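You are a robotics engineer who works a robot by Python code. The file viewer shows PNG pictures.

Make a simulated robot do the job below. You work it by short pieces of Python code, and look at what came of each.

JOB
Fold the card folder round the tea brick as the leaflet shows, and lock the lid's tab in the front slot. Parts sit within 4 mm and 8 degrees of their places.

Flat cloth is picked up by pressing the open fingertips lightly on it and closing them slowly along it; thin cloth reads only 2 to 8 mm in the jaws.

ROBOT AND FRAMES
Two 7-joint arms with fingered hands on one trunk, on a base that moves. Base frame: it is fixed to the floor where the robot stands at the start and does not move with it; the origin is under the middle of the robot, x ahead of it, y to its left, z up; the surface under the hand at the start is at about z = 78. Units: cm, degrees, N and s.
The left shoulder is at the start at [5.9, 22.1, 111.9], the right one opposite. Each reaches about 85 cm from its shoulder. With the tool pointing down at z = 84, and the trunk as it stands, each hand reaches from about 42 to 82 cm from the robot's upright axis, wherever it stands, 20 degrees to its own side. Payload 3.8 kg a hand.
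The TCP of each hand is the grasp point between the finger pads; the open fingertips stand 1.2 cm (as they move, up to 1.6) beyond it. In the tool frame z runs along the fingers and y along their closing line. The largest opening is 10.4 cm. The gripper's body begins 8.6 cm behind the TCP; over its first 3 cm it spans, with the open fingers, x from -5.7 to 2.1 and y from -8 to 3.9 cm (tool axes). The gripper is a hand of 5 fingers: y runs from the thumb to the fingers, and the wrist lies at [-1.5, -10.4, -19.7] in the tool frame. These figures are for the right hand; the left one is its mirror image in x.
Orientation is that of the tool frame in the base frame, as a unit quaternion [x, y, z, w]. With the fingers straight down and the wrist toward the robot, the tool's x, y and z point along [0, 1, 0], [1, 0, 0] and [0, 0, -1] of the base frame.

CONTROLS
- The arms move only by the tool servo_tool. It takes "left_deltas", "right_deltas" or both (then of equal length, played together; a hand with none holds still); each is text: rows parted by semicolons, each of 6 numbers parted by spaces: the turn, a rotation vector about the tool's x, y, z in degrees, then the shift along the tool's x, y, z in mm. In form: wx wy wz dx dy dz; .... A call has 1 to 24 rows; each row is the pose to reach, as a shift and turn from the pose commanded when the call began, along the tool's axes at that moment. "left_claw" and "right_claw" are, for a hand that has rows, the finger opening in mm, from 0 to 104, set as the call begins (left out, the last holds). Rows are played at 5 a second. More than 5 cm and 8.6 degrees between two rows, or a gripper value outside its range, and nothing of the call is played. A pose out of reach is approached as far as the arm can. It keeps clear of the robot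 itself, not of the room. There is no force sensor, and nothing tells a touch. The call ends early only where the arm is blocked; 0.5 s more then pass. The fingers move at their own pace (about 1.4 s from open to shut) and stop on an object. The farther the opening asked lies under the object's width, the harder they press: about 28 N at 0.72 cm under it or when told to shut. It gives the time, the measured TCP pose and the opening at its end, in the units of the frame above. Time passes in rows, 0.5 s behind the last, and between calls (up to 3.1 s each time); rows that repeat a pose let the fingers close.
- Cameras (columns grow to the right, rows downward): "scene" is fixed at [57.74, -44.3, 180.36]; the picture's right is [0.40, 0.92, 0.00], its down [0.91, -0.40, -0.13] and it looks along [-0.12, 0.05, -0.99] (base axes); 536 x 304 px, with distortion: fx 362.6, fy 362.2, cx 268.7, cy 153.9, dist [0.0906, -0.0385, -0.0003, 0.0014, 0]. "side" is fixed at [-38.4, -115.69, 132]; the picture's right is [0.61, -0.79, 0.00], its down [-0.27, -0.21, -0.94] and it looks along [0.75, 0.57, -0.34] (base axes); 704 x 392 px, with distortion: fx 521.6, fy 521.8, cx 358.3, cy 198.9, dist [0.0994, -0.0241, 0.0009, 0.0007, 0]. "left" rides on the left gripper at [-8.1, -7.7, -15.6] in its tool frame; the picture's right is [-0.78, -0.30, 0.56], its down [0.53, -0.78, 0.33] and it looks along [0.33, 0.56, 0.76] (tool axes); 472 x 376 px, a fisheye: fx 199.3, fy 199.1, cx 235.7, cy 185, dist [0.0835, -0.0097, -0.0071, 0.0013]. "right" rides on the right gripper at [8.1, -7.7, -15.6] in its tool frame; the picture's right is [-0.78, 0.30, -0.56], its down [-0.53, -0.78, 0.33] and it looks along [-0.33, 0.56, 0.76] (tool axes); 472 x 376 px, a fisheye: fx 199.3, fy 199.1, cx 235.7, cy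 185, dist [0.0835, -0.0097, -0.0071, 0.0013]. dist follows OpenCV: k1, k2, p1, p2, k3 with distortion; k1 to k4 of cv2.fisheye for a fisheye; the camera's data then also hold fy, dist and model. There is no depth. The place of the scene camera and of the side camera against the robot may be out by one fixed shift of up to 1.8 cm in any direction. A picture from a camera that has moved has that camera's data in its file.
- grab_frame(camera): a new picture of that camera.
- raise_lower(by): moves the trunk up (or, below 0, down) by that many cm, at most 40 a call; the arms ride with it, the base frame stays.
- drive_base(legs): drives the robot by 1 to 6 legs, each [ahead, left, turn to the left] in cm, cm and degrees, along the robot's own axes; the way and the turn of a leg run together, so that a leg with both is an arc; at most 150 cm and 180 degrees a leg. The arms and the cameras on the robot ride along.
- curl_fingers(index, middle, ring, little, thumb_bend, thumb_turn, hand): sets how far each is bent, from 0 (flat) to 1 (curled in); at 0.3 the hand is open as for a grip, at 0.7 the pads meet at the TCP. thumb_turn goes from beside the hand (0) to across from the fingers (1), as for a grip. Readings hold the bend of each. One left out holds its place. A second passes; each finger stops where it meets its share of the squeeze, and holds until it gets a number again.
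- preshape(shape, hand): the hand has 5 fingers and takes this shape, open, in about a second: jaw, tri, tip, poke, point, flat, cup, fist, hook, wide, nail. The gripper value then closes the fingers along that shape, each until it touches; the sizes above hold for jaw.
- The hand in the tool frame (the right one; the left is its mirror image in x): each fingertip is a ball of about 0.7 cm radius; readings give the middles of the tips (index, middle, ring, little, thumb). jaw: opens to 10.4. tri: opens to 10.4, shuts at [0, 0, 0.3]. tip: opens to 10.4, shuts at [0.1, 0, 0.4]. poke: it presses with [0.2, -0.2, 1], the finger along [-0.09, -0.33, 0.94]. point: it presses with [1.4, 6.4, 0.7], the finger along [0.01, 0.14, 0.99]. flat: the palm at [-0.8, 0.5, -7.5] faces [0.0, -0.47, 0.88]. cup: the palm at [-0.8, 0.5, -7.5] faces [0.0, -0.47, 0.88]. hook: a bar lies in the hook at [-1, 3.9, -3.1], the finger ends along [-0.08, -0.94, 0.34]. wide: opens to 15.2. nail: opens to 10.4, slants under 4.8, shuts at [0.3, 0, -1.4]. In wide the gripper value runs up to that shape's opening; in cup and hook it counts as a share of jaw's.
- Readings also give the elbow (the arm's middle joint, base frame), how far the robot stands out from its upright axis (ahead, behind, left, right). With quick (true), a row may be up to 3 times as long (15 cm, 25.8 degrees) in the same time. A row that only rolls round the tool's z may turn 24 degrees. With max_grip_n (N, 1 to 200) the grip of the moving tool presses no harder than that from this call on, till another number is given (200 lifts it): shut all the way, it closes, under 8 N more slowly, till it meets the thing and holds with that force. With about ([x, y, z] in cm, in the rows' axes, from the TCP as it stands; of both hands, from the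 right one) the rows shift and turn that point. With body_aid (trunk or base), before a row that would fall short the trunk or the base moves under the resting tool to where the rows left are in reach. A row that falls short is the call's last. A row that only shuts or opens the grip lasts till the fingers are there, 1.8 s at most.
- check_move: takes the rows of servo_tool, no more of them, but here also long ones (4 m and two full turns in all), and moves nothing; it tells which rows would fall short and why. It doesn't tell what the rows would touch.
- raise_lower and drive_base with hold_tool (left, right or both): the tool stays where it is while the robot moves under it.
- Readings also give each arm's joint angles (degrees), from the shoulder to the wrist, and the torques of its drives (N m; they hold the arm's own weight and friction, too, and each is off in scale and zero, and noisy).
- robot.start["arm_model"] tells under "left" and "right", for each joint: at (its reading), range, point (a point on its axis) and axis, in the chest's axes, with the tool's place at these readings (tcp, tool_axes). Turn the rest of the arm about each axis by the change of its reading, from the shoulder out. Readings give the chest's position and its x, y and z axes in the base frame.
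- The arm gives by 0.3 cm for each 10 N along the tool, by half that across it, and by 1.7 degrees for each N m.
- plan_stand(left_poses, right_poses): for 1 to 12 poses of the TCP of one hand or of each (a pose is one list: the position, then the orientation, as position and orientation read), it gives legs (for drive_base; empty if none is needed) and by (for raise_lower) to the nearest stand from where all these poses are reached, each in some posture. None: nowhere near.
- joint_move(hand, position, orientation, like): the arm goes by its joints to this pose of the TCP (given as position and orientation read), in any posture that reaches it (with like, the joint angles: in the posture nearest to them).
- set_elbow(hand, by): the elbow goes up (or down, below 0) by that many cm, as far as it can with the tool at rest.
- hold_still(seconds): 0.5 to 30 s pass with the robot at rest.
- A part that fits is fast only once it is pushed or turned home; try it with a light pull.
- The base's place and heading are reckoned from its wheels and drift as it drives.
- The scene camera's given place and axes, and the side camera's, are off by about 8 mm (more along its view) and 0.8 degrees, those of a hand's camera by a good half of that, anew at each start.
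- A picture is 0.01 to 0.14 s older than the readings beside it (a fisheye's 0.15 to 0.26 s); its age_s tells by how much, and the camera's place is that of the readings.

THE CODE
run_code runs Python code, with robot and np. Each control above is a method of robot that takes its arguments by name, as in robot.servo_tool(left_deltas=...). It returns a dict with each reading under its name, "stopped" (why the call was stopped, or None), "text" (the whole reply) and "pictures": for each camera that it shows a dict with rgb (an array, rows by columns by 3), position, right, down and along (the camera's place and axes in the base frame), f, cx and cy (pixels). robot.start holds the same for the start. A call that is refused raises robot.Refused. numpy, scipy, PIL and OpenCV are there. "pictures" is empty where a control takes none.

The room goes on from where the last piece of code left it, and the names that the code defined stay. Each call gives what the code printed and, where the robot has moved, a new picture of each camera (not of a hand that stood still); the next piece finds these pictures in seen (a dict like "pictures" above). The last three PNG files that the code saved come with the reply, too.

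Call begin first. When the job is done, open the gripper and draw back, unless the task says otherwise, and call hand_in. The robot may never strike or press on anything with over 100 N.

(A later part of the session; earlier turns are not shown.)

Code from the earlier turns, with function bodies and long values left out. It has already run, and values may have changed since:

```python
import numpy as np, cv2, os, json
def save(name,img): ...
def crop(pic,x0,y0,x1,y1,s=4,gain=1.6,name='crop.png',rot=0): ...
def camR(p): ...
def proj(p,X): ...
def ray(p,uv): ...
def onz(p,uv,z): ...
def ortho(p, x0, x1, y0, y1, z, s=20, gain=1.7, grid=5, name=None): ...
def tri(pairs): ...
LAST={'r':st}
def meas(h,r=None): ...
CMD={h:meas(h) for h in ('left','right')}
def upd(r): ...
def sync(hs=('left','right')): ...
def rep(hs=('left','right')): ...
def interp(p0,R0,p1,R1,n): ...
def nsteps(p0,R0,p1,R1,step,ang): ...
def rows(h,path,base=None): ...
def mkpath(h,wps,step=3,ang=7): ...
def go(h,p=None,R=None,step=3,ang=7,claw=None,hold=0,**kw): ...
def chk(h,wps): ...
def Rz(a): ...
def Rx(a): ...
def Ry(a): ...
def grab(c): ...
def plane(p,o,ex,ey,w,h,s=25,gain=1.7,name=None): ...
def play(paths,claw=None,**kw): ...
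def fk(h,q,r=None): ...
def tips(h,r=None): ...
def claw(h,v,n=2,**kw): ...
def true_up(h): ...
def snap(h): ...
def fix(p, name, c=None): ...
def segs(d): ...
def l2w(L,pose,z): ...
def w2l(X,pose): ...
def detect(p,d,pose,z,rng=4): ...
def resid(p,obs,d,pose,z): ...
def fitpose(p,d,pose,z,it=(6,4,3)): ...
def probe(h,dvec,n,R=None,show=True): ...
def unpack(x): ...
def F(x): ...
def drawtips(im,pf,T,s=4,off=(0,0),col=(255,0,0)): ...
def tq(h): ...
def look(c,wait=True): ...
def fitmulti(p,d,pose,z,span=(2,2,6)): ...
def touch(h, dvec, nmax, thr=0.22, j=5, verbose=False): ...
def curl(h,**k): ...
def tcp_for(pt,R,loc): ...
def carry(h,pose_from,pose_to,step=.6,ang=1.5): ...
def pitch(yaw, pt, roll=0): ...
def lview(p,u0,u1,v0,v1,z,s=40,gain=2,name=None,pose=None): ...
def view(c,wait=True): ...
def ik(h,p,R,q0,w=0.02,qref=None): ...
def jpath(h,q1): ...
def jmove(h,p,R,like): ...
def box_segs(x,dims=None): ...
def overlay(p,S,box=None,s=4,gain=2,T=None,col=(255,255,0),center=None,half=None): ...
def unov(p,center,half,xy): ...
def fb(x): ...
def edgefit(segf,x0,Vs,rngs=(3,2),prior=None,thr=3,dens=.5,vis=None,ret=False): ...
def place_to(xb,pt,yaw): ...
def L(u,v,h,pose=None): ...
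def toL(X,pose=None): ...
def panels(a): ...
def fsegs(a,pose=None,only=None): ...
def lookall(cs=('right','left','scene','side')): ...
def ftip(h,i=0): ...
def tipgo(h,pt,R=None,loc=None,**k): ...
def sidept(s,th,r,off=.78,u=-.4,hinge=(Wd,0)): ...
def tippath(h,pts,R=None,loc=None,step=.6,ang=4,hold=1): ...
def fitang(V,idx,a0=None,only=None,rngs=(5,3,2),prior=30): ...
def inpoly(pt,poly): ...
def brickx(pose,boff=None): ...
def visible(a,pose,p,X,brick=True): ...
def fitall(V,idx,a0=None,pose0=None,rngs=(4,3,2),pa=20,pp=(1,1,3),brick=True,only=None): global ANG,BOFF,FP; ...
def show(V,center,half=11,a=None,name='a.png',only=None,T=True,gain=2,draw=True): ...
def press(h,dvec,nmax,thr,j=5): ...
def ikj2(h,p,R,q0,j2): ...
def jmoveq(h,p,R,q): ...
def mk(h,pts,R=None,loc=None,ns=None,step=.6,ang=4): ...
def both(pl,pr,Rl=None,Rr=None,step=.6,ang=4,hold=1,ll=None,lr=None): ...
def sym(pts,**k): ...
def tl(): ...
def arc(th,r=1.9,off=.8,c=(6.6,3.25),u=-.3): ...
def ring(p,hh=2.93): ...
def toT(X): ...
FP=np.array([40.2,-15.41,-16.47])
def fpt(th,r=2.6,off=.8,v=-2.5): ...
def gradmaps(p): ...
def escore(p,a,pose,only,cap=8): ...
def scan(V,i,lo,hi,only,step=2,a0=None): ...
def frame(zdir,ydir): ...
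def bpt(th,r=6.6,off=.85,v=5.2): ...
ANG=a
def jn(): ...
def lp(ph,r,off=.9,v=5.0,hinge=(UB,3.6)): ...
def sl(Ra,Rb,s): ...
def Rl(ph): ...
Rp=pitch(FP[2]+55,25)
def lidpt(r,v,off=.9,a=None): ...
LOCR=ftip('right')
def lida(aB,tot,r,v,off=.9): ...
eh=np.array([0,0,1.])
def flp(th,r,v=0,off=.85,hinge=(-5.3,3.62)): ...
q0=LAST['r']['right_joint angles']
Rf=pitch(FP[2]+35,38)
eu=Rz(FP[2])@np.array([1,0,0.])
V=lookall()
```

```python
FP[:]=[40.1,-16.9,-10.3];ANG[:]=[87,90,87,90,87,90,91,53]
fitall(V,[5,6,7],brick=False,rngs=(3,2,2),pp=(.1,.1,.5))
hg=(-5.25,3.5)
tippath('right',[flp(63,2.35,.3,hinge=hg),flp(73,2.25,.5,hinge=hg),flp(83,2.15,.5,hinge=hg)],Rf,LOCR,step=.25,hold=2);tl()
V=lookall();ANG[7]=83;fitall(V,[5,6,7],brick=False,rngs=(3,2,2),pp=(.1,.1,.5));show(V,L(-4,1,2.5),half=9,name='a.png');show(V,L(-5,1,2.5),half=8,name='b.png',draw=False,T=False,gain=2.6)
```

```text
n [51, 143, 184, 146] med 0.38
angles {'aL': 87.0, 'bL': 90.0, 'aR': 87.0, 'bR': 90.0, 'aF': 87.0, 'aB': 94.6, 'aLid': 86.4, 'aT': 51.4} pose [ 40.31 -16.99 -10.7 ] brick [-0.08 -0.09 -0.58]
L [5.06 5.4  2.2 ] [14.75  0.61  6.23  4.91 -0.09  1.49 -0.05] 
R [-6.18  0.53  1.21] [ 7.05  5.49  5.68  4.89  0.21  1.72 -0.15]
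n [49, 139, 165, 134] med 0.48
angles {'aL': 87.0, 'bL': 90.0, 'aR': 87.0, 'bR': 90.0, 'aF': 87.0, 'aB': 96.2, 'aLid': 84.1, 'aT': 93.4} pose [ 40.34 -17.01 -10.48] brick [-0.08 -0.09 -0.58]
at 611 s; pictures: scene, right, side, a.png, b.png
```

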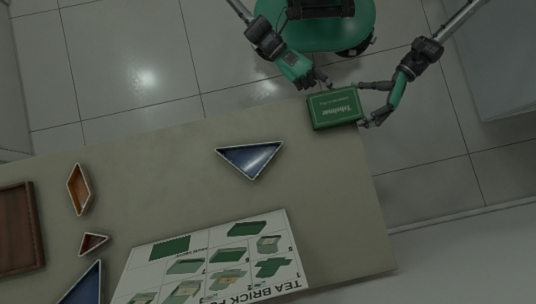

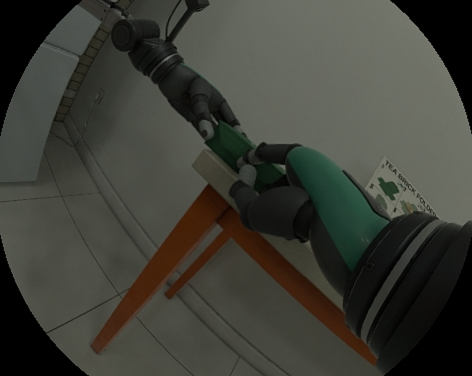

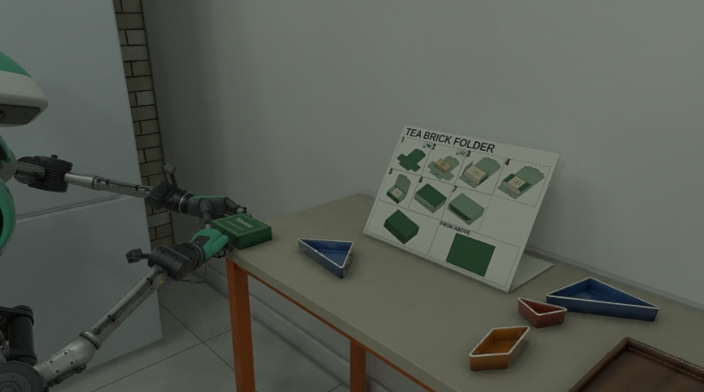

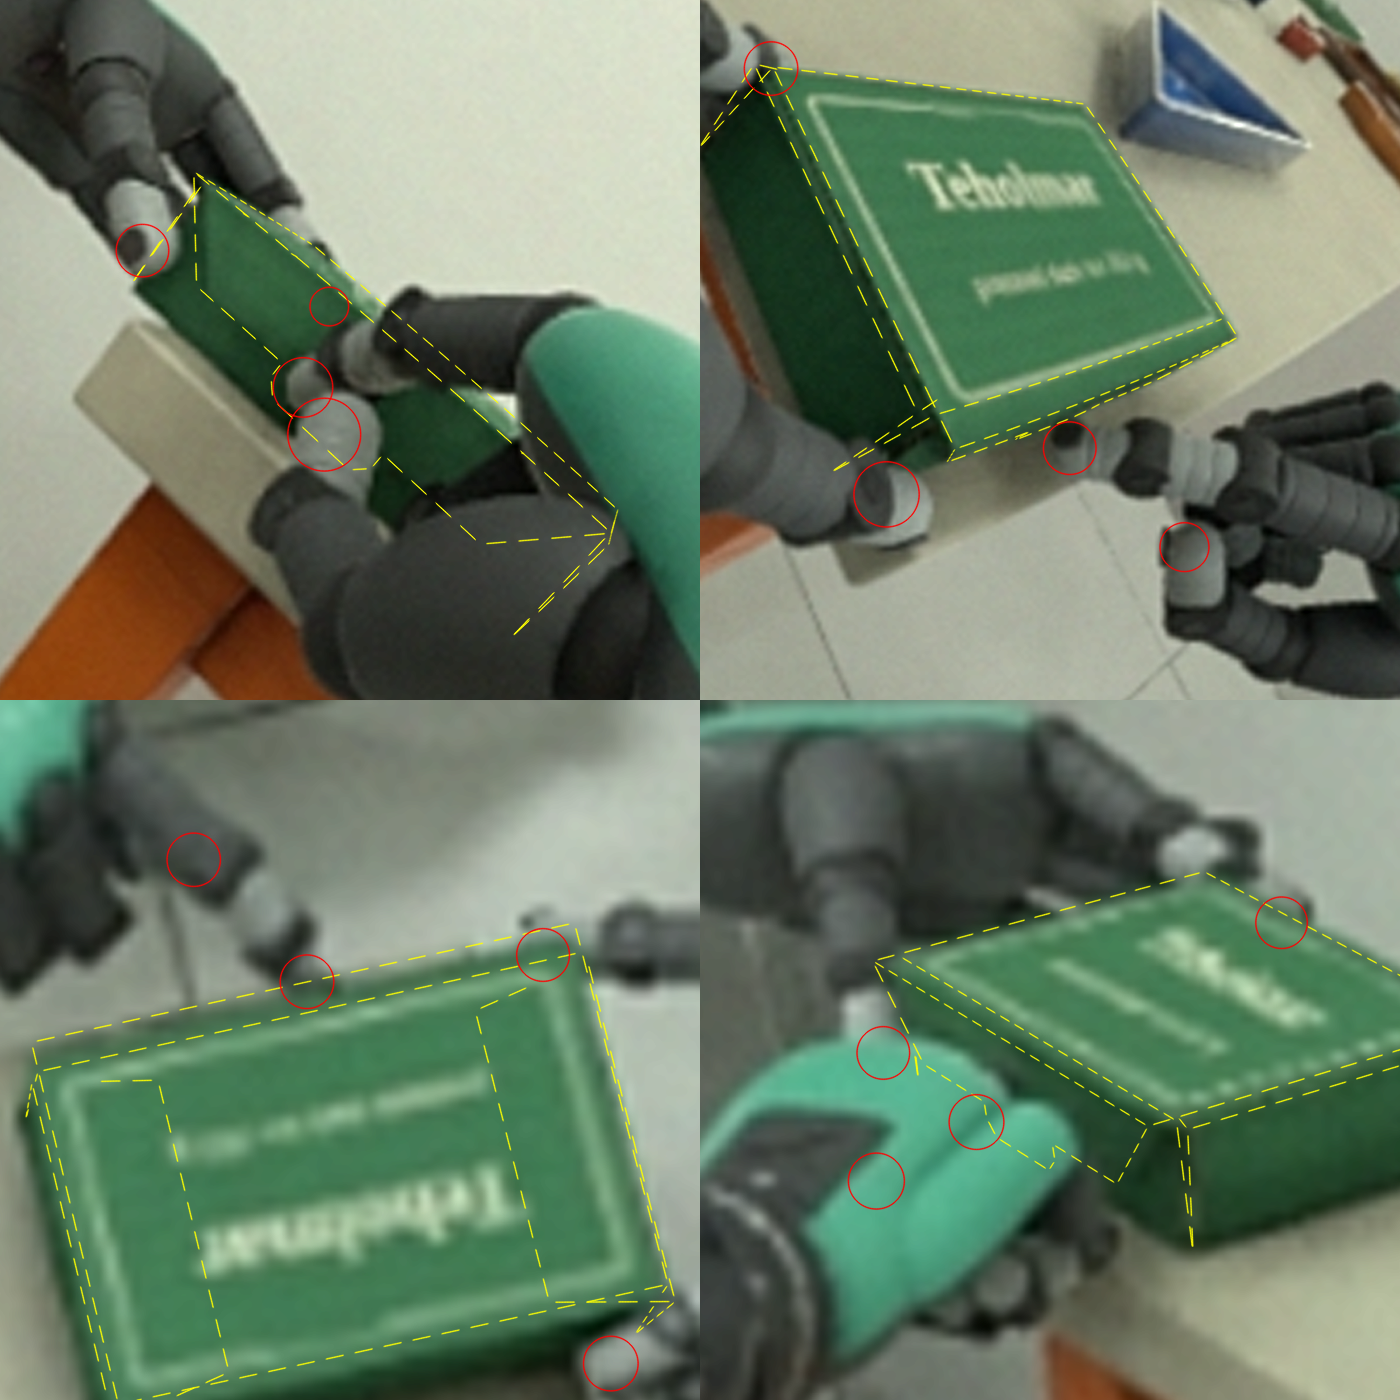

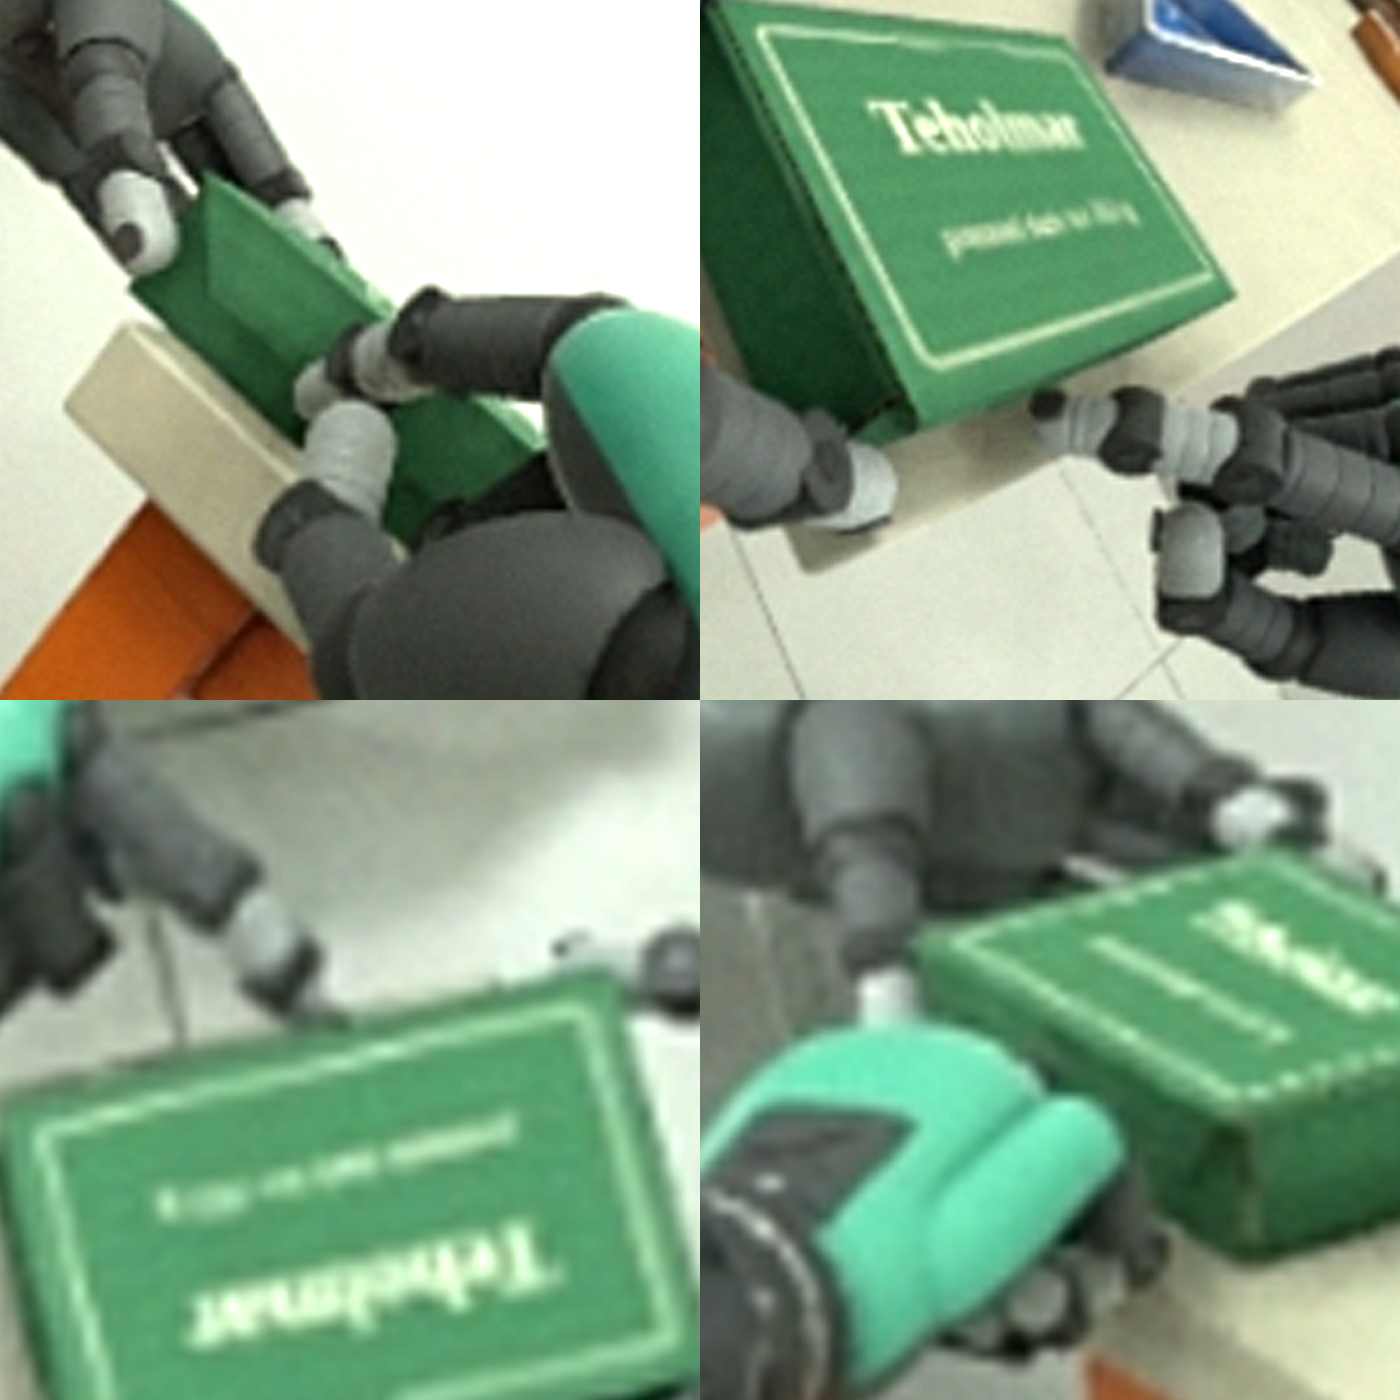

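```python
def fview(p,u=-5.1,v0=-8,v1=8,h0=-1,h1=6,s=70,gain=3):
    o=L(u,v1,h1);return plane(p,o,-(Rz(FP[2])@np.array([0,1,0.])),np.array([0,0,-1.]),v1-v0,h1-h0,s,gain,None)
def grid(im,v1=8,h1=6,s=70):
    im=np.ascontiguousarray(im).copy()
    for h in range(0,5):
        y=int((h1-h)*s);cv2.line(im,(0,y),(25,y),(255,255,0),1);cv2.putText(im,str(h),(27,y+4),0,.5,(255,255,0))
        cv2.line(im,(im.shape[1]-25,y),(im.shape[1],y),(255,255,0),1)
    for v in range(-7,8):
        x=int((v1-v)*s);cv2.line(im,(x,im.shape[0]-15),(x,im.shape[0]),(255,255,0),1);cv2.putText(im,str(v),(x-6,im.shape[0]-18),0,.45,(255,255,0))
    return im
FP[:]=[40.2,-16.97,-10.5]
save('a.png',np.vstack([grid(fview(V['right'],gain=4)),grid(fview(V['side'],gain=3))]))
```

```text
at 611 s; pictures: a.png
```

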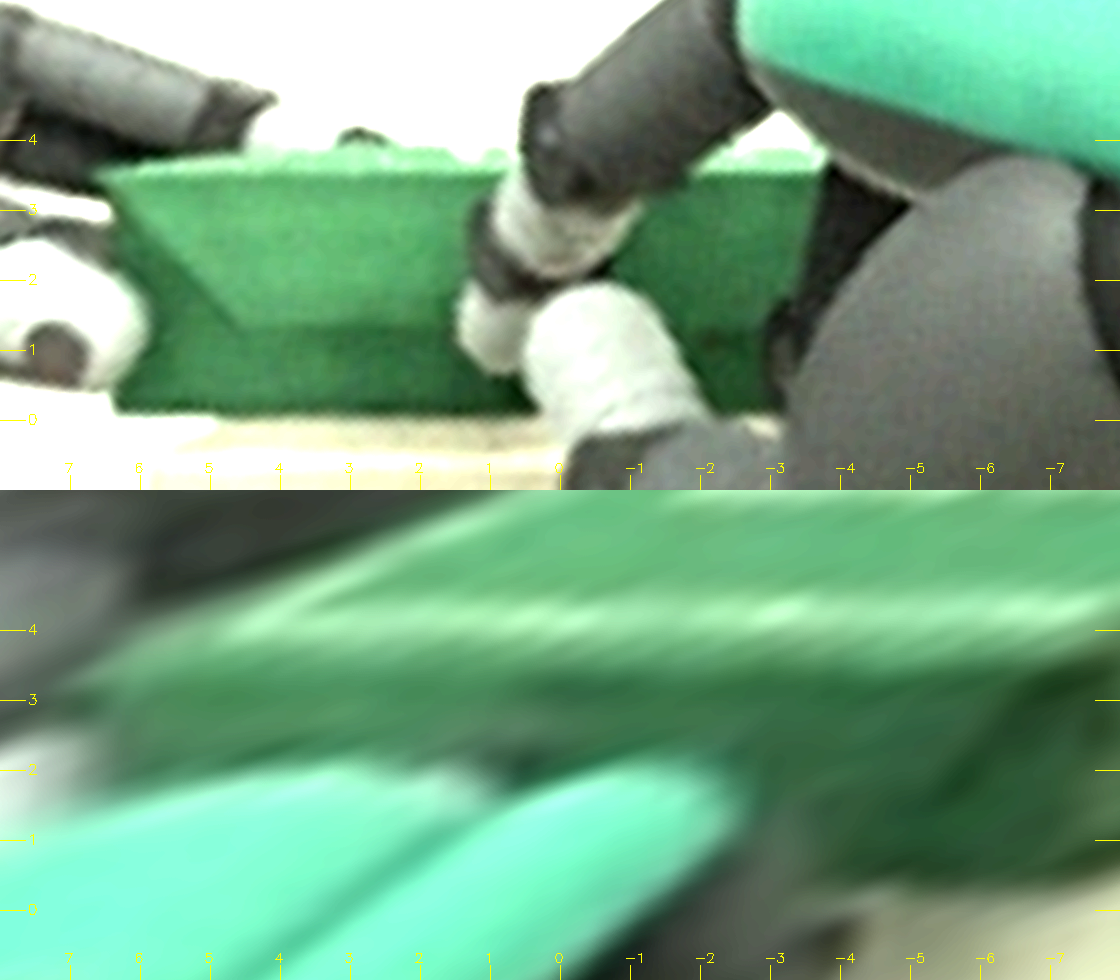

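```python
for k in range(3):
    go('right',CMD['right'][0]+eu*.12+eh*.04,hold=1);print(toL(tips('right')[0]),toL(CMD['right'][0]+CMD['right'][1]@LOCR),tq('right'),toL(tips('left'))[[0,4]].round(2).tolist())
V=lookall();fitall(V,[6,7],brick=False,rngs=(3,2,2),pp=(.1,.1,.5));show(V,L(-5,1,2.5),half=8,name='b.png',draw=False,T=False,gain=2.6)
save('a.png',grid(fview(V['right'],gain=4)))
```

```text
[[-5.93  0.5   1.44]] [[-6.12  0.52  1.51]] [ 7.85  4.22  5.56  4.66  0.09  1.68 -0.05] [[5.28, 5.54, 2.16], [-5.64, 6.7, 1.06]]
[[-5.6   0.45  1.49]] [[-6.    0.52  1.55]] [ 7.51  4.68  5.38  4.74  0.13  1.36 -0.09] [[5.27, 5.42, 2.34], [-5.61, 6.5, 1.27]]
[[-5.71  0.33  1.76]] [[-5.88  0.52  1.59]] [ 6.97  4.87  5.51  4.89  0.14  1.18 -0.11] [[5.49, 5.49, 2.3], [-5.6, 6.48, 1.26]]
n [31, 77, 130, 106] med 0.73
angles {'aL': 87.0, 'bL': 90.0, 'aR': 87.0, 'bR': 90.0, 'aF': 87.0, 'aB': 96.2, 'aLid': 87.2, 'aT': 88.2} pose [ 40.32 -17.23 -10.46] brick [-0.08 -0.09 -0.58]
at 613 s; pictures: scene, right, side, b.png, a.png
```

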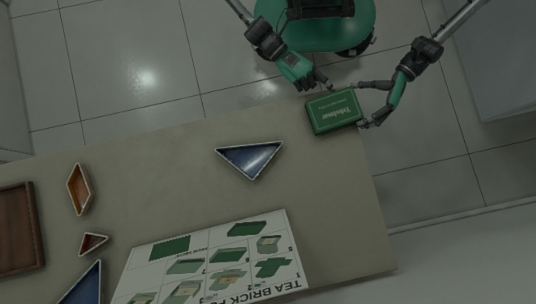

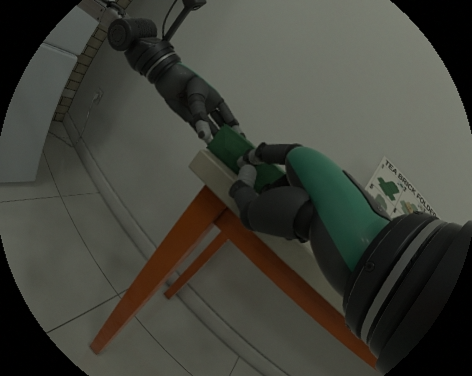

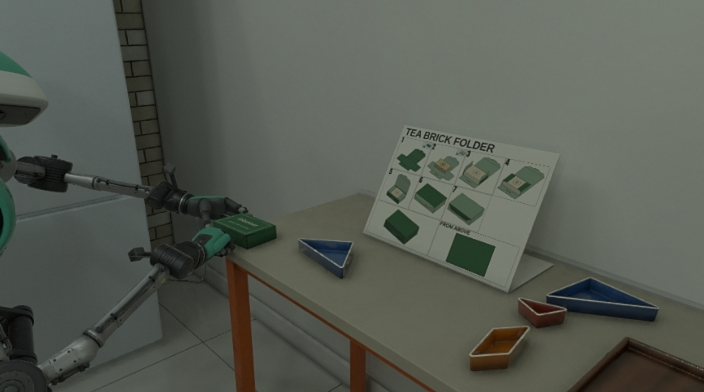

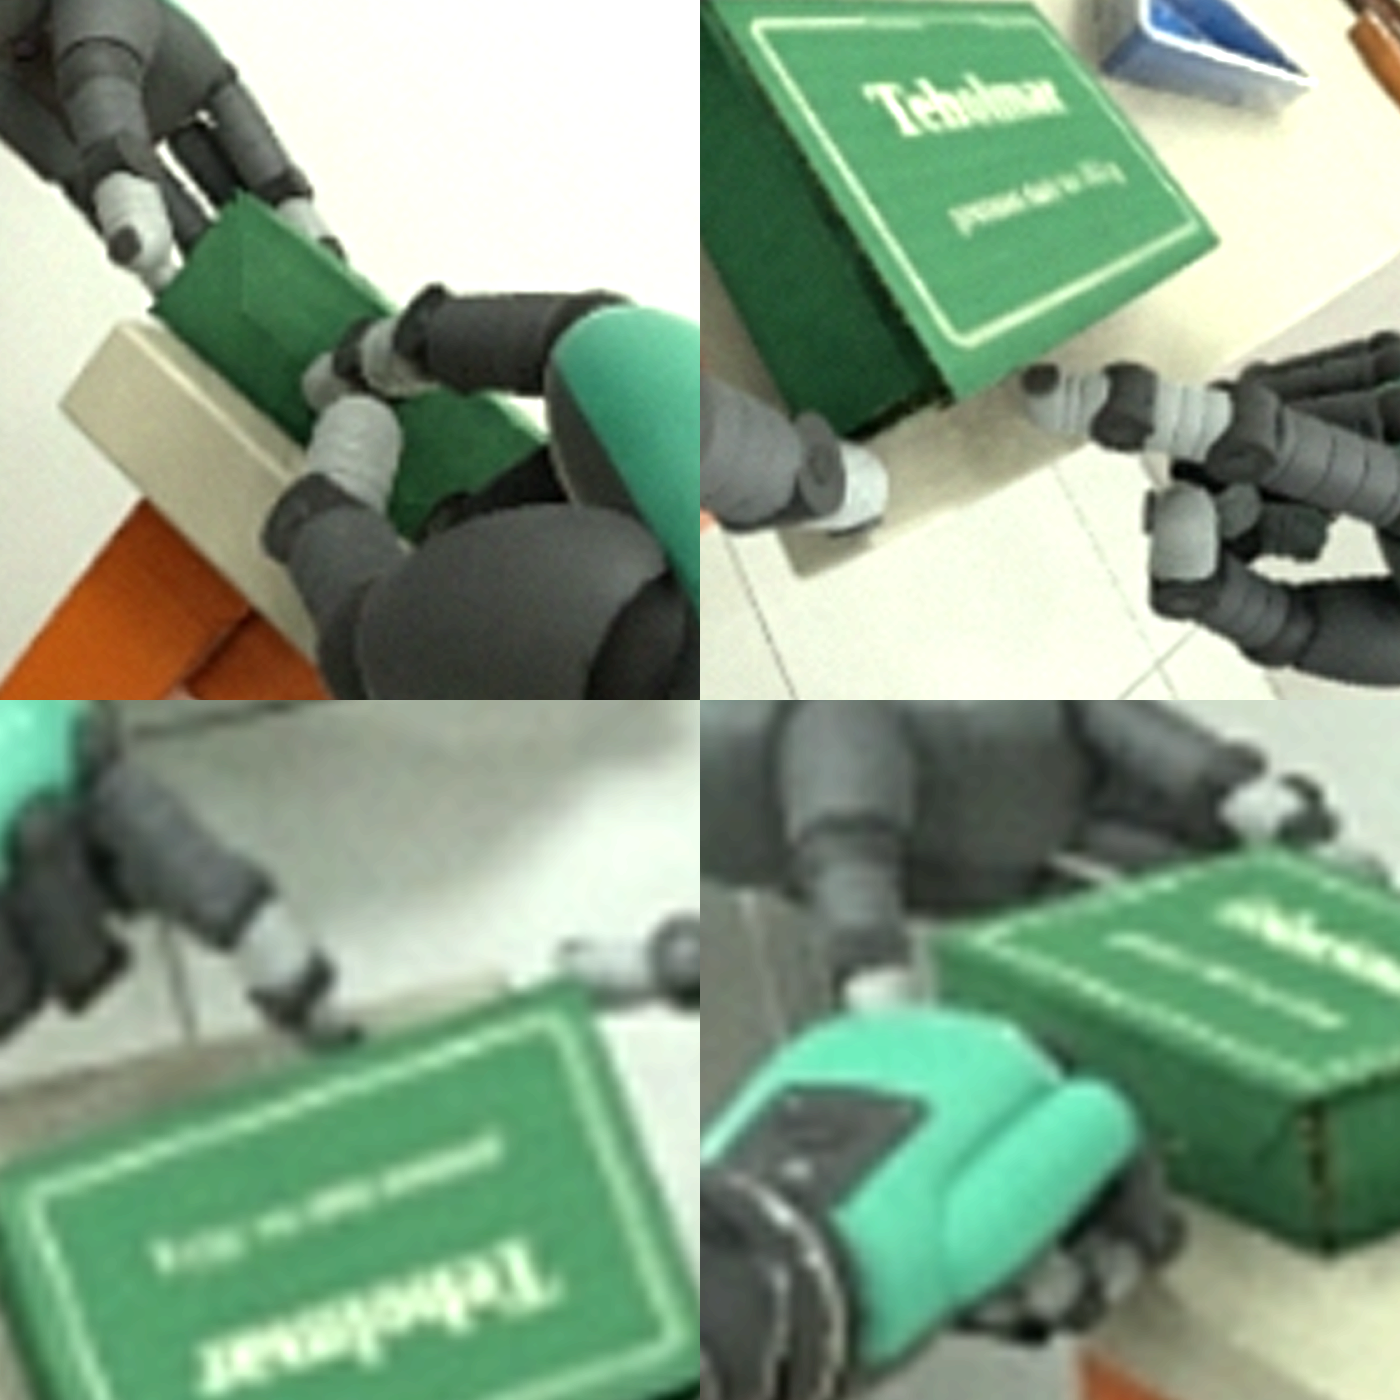

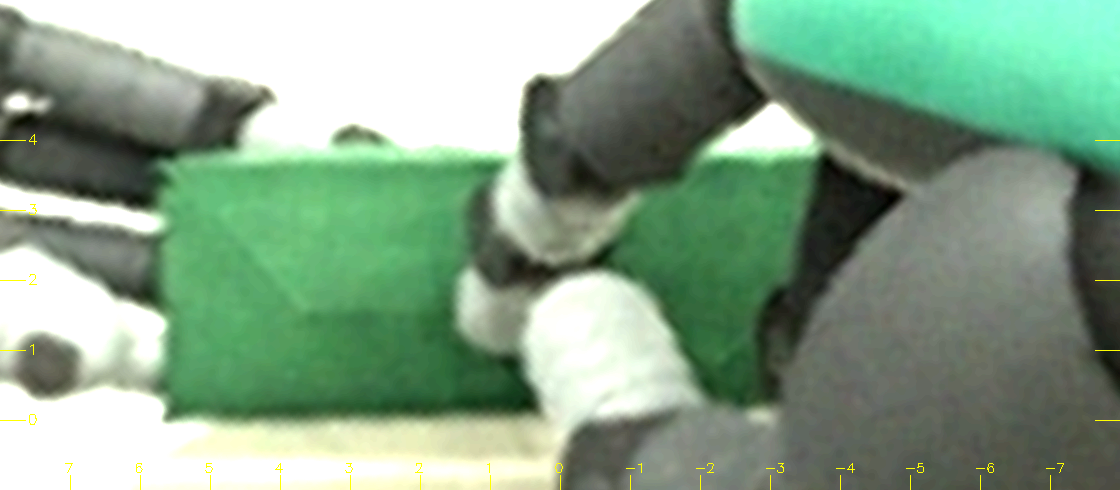

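```python
def yawpose(pose,piv,dy,dt=(0,0)):
    c=L(piv[0],piv[1],0,pose)[:2];R=Rz(dy)[:2,:2];return np.r_[c+R@(np.array(pose[:2])-c)+dt,pose[2]+dy]
FP[:]=[40.2,-16.97,-10.5];FP[:]=yawpose(FP,(5,5),8);print(FP)
ANG[:]=[87,90,87,90,87,90,88,94]
fitall(V,[5,6,7],brick=False,rngs=(6,4,3,2),pp=(1,1,4),pa=5);show(V,L(-2,0,2.5),half=11,name='a.png')
tl();print(toL(tips('left')))
save('b.png',grid(fview(V['right'],gain=4)))
```

```text
[ 40.81 -17.74  -2.5 ]
n [39, 102, 131, 114] med 0.41
angles {'aL': 87.0, 'bL': 90.0, 'aR': 87.0, 'bR': 90.0, 'aF': 87.0, 'aB': 96.4, 'aLid': 82.4, 'aT': 92.9} pose [ 41.06 -17.64  -4.17] brick [-0.08 -0.09 -0.58]
L [5.05 5.38 2.4 ] [15.83  2.04  7.21  3.36 -0.18  1.34 -0.06] 
R [-6.5   1.64  1.53] [ 6.51  5.28  5.55  5.08  0.36  1.34 -0.21]
[[ 5.05  5.38  2.4 ]
 [ 5.29  5.98  0.74]
 [ 5.56  6.8  -0.74]
 [ 5.46  9.   -1.44]
 [-5.75  7.67  1.27]]
at 613 s; pictures: a.png, b.png
```

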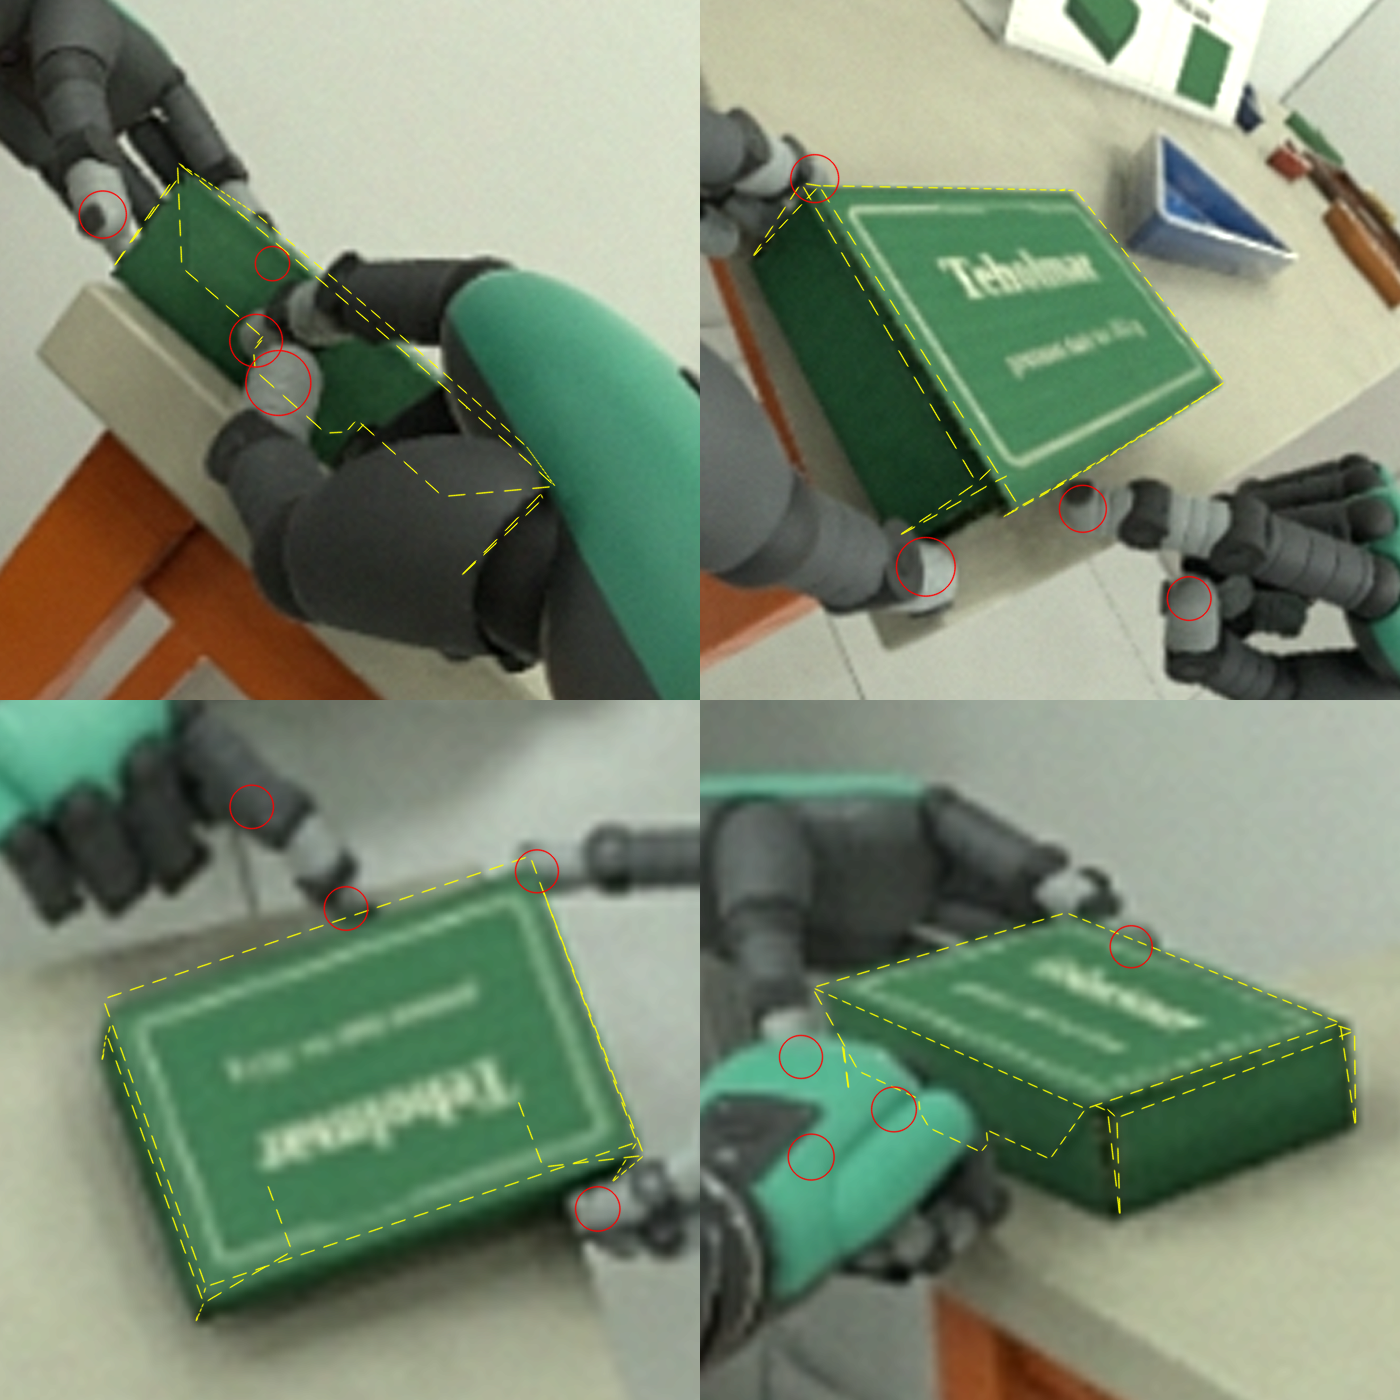

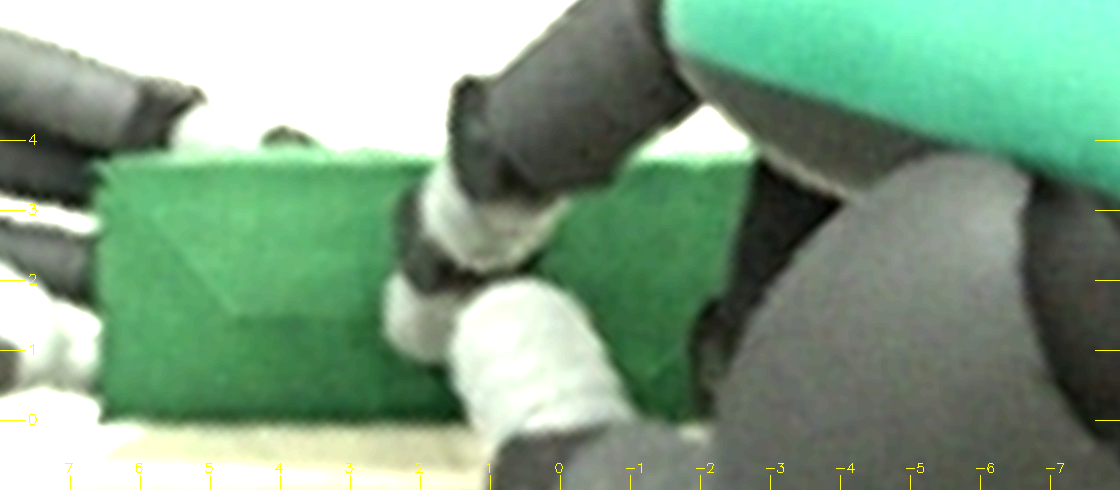

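```python
FP[:]=[40.95,-17.64,-4.2];ANG[:]=[87,90,87,90,86,92,86.5,93]
eu=Rz(FP[2])@np.array([1,0,0.]);ev=Rz(FP[2])@np.array([0,1,0.])
print(LAST['r']['left_bend'],toT(L(5,6,0)),toT(L(-5,5,0)))
curl('left',middle=.05,ring=0,little=0,thumb_bend=.22);print(toL(tips('left')))
curl('left',thumb_turn=.7);upd(robot.hold_still(seconds=.5));print(toL(tips('left')),np.round([ftip('left',i) for i in range(5)],2).tolist(),LAST['r']['left_bend'])
V=lookall();show(V,L(-1,3,2.5),half=12,name='a.png')
```

```text
[0.34, 0.33, 0.32, 0.36, 0.35, 0.98] [[11.86 -0.44]] [[2.   1.48]]
[0.33, 0.19, 0.18, 0.36, 0.16, 0.97] [[-0.67, 5.51, 0.41], [1.11, 7.87, -0.14], [3.03, 7.65, -0.67], [4.49, 5.12, -1.68], [0.08, -6.59, -0.01]]
[[ 5.16  5.41  2.4 ]
 [ 7.76  6.1   1.04]
 [ 7.83  7.27 -0.58]
 [ 5.65  9.13 -1.74]
 [-6.59  8.15  1.2 ]]
[0.33, 0.1, 0.03, 0.35, 0.17, 0.87] [[-0.67, 5.51, 0.41], [1.12, 9.26, -0.84], [3.17, 9.55, -2.22], [4.55, 5.15, -1.6], [-2.07, -6.69, -0.14]]
[[ 5.16  5.4   2.4 ]
 [ 9.41  6.61  1.41]
 [ 9.98  8.47 -0.1 ]
 [ 6.11  9.24 -1.82]
 [-7.01  7.52  3.94]] [[-0.67, 5.51, 0.41], [1.12, 9.43, -0.99], [3.22, 9.59, -2.28], [4.66, 5.56, -1.83], [-2.74, -6.74, -0.32]] [0.33, 0.09, 0.02, 0.32, 0.26, 0.82]
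at 617 s; pictures: scene, right, left, side, a.png
```

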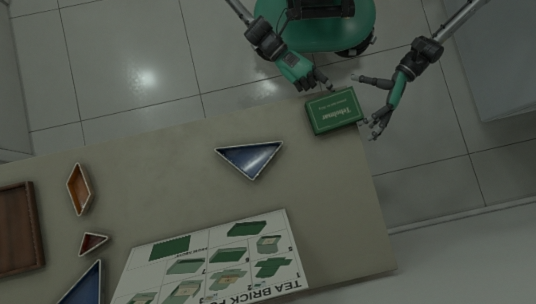

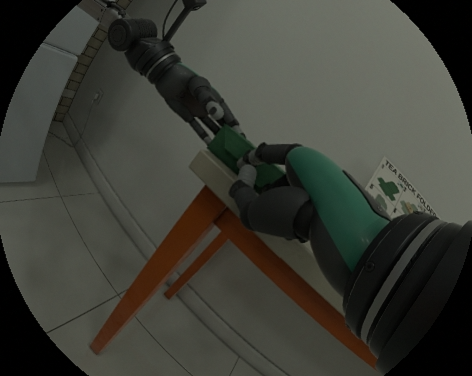

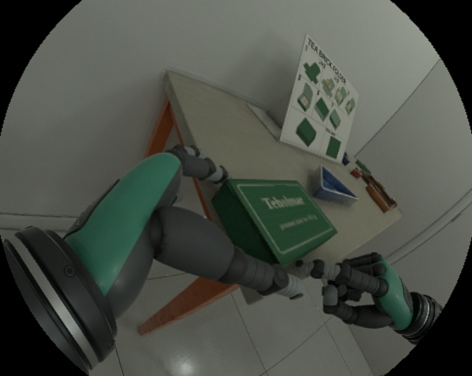

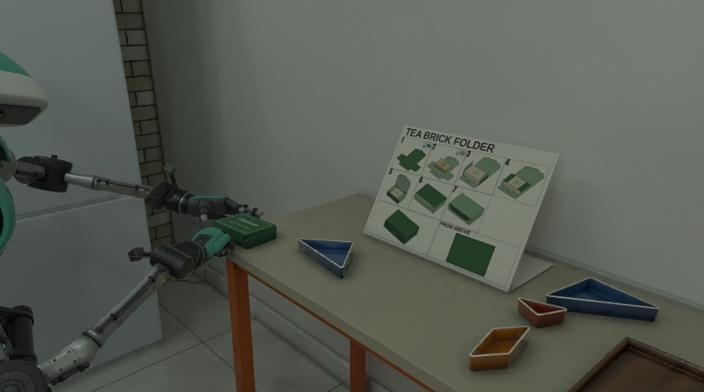

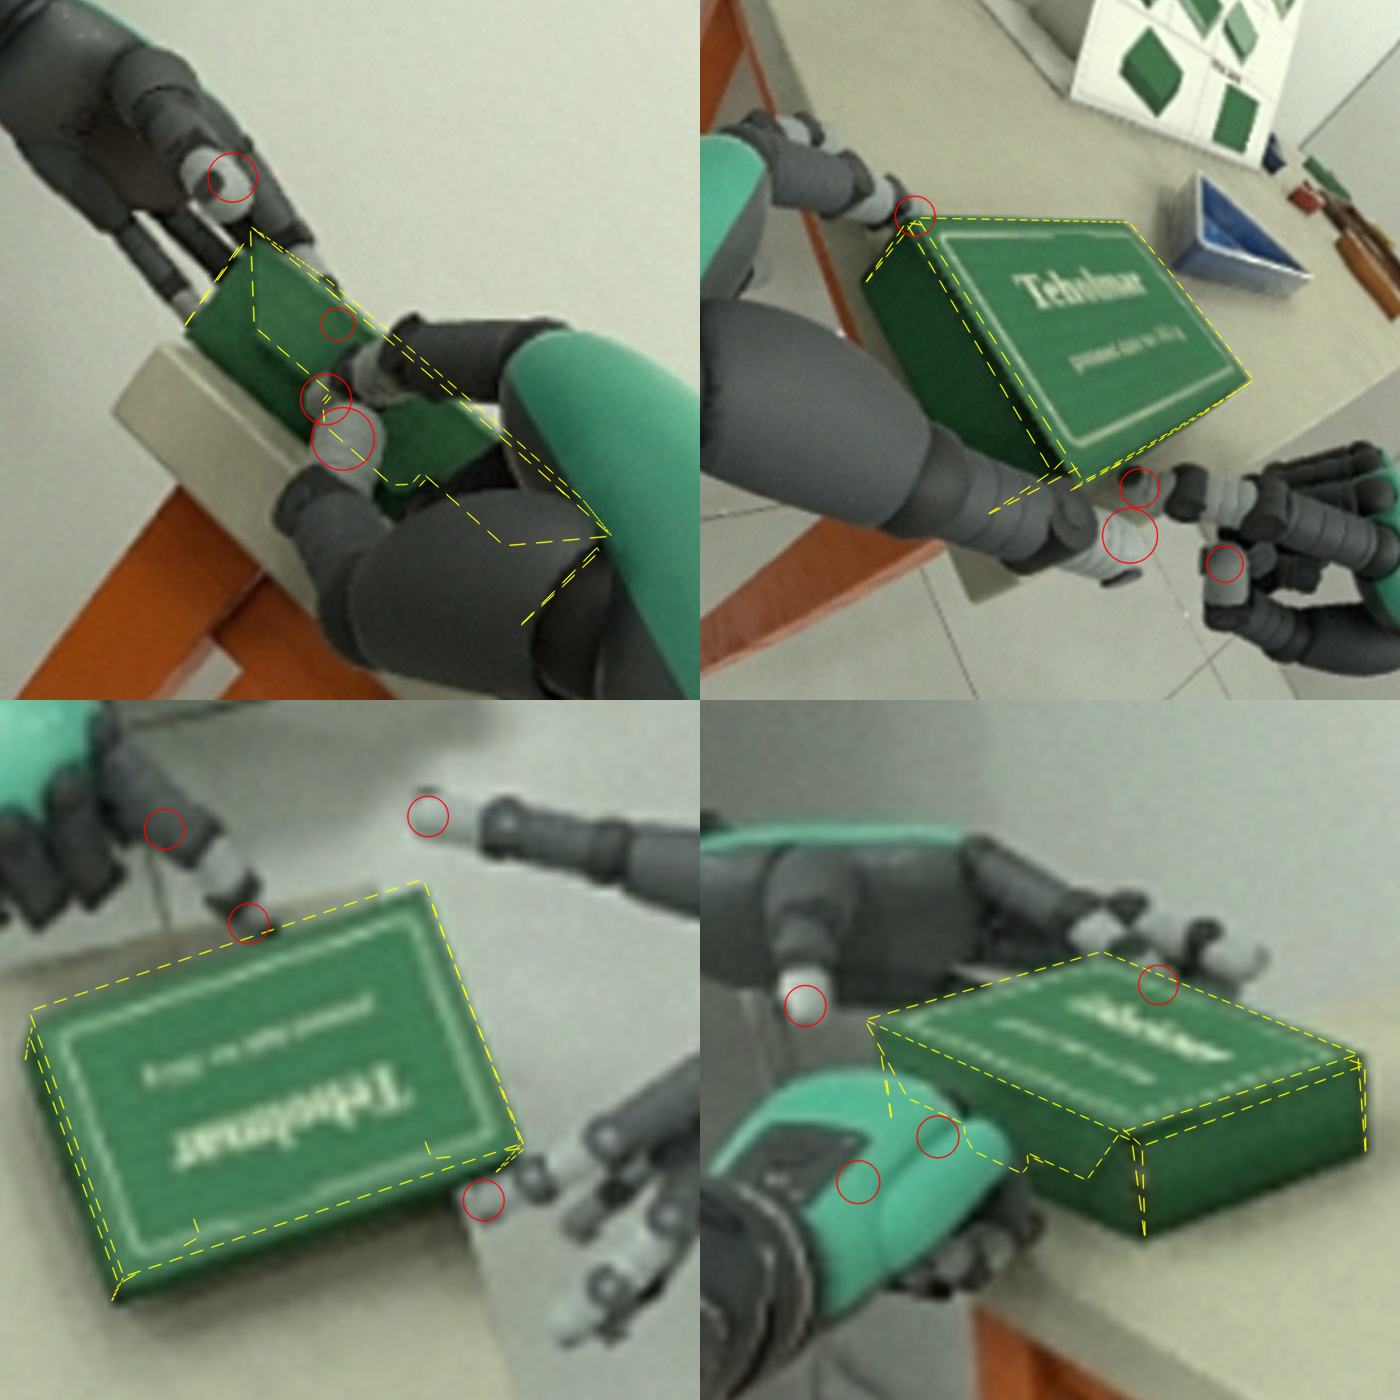

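```python
upd(robot.hold_still(seconds=1.5));print(toL(tips('left')),LAST['r']['left_bend'])
curl('left',thumb_bend=.45);upd(robot.hold_still(seconds=1.5));print(toL(tips('left')),LAST['r']['left_bend'],np.round([ftip('left',i) for i in range(5)],2).tolist())
LOC=ftip('left');ti=CMD['left'][0]+CMD['left'][1]@LOC;print(toL(ti))
Rp2=Rz(10)@CMD['left'][1]
tgt=ti-ev*.9+eh*.15
print(toL(tgt+ (Rp2@(np.array([ftip('left',i) for i in range(5)])-LOC).T).T))
print(chk('left',[(tcp_for(tgt,Rp2,LOC),Rp2)]))
```

```text
[[ 5.17  5.4   2.4 ]
 [ 9.95  6.84  1.52]
 [ 9.99  8.47 -0.1 ]
 [ 7.18  9.81 -1.77]
 [-7.12  7.46  5.94]] [0.33, 0.05, 0.02, 0.19, 0.24, 0.69]
[0.33, 0.05, 0.02, 0.1, 0.29, 0.69] [[-0.67, 5.51, 0.41], [1.15, 9.92, -1.32], [3.22, 9.59, -2.28], [5.07, 7.01, -2.99], [-4.34, -6.13, -0.61]]
[[ 5.17  5.4   2.4 ]
 [ 9.95  6.84  1.52]
 [ 9.99  8.47 -0.1 ]
 [ 8.23 10.59 -1.78]
 [-6.6   7.2   5.71]] [0.33, 0.05, 0.02, 0.02, 0.28, 0.69] [[-0.67, 5.51, 0.41], [1.15, 9.92, -1.32], [3.22, 9.59, -2.28], [5.3, 7.4, -3.41], [-4.46, -6.2, -0.69]]
[[5.21 5.53 2.33]]
[[ 5.21  4.63  2.48]
 [ 9.68  6.87  1.6 ]
 [ 9.44  8.48 -0.03]
 [ 7.34 10.26 -1.71]
 [-6.69  4.41  5.79]]
every row is in reach
left fingertips at the last pose, as now bent (base frame): [[46.4, -13.5, 80.6], [51.0, -11.7, 79.8], [50.9, -10.0, 78.2], [49.1, -8.1, 76.5], [34.5, -12.9, 84.0]]
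at 621 s; pictures: scene, right, side
```

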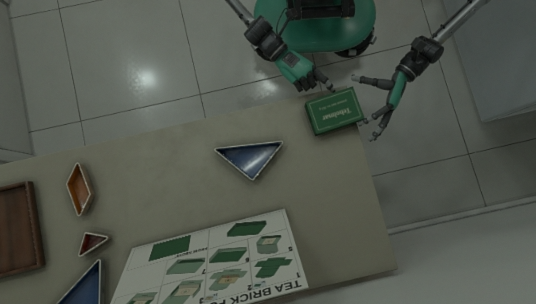

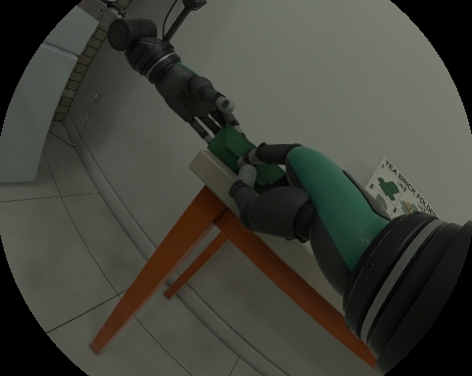

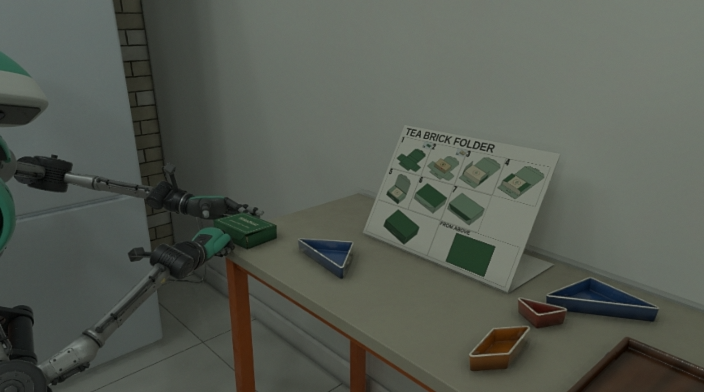

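```python
curl('left',thumb_bend=.55);upd(robot.hold_still(seconds=1.5));print(toL(tips('left')),LAST['r']['left_bend'],np.round([ftip('left',i) for i in range(5)],2).tolist())
print(toL(tgt+ (Rp2@(np.array([ftip('left',i) for i in range(5)])-LOC).T).T))
```

```text
[0.33, 0.05, 0.02, 0.02, 0.33, 0.76] [[-0.67, 5.51, 0.41], [1.15, 9.92, -1.32], [3.22, 9.59, -2.28], [5.3, 7.4, -3.41], [-4.17, -5.22, -0.33]]
[[ 5.18  5.4   2.39]
 [ 9.96  6.84  1.51]
 [10.    8.47 -0.11]
 [ 8.27 10.55 -1.79]
 [-5.59  6.65  5.46]] [0.33, 0.05, 0.02, 0.01, 0.33, 0.73] [[-0.67, 5.51, 0.41], [1.15, 9.92, -1.32], [3.22, 9.59, -2.28], [5.29, 7.44, -3.37], [-4.31, -5.13, -0.25]]
[[ 5.21  4.63  2.48]
 [ 9.68  6.87  1.6 ]
 [ 9.44  8.48 -0.03]
 [ 7.38 10.22 -1.72]
 [-5.61  4.04  5.56]]
at 624 s; pictures: scene, left, side
```

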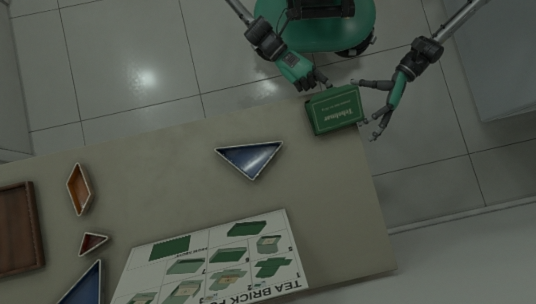

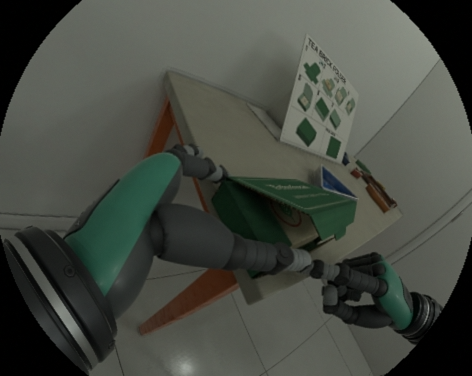

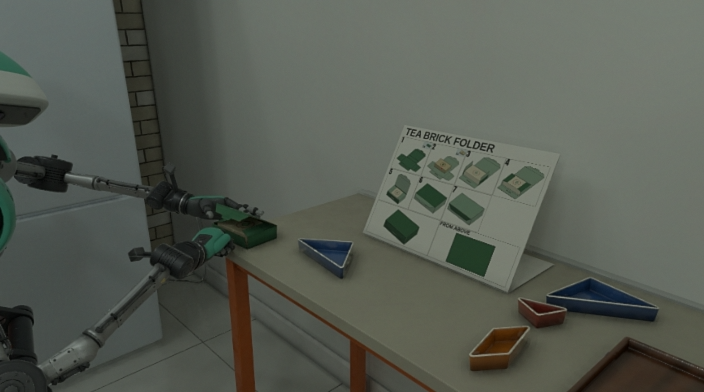

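```python
V=lookall();ANG[:]=[80,76,82,76,78,85,68,72];fitall(V,[0,1,2,3,4,5,6,7],brick=False,rngs=(8,6,4,3,2));show(V,L(-1,1,4),half=11,name='a.png');show(V,L(-3,1,4),half=9,name='b.png',draw=False,T=False,gain=2.4);tl()
```

```text
n [42, 140, 142, 107] med 0.35
angles {'aL': 81.4, 'bL': 82.6, 'aR': 79.9, 'bR': 78.1, 'aF': 72.3, 'aB': 89.9, 'aLid': 60.7, 'aT': 68.0} pose [ 41.36 -17.69  -5.03] brick [-0.08 -0.09 -0.58]
L [4.69 5.49 2.39] [15.43  1.45  7.04  3.68 -0.18  1.43 -0.09] 
R [-6.84  1.45  1.56] [ 6.9   5.24  5.58  5.    0.3   1.3  -0.18]
at 624 s; pictures: scene, side, a.png, b.png
```

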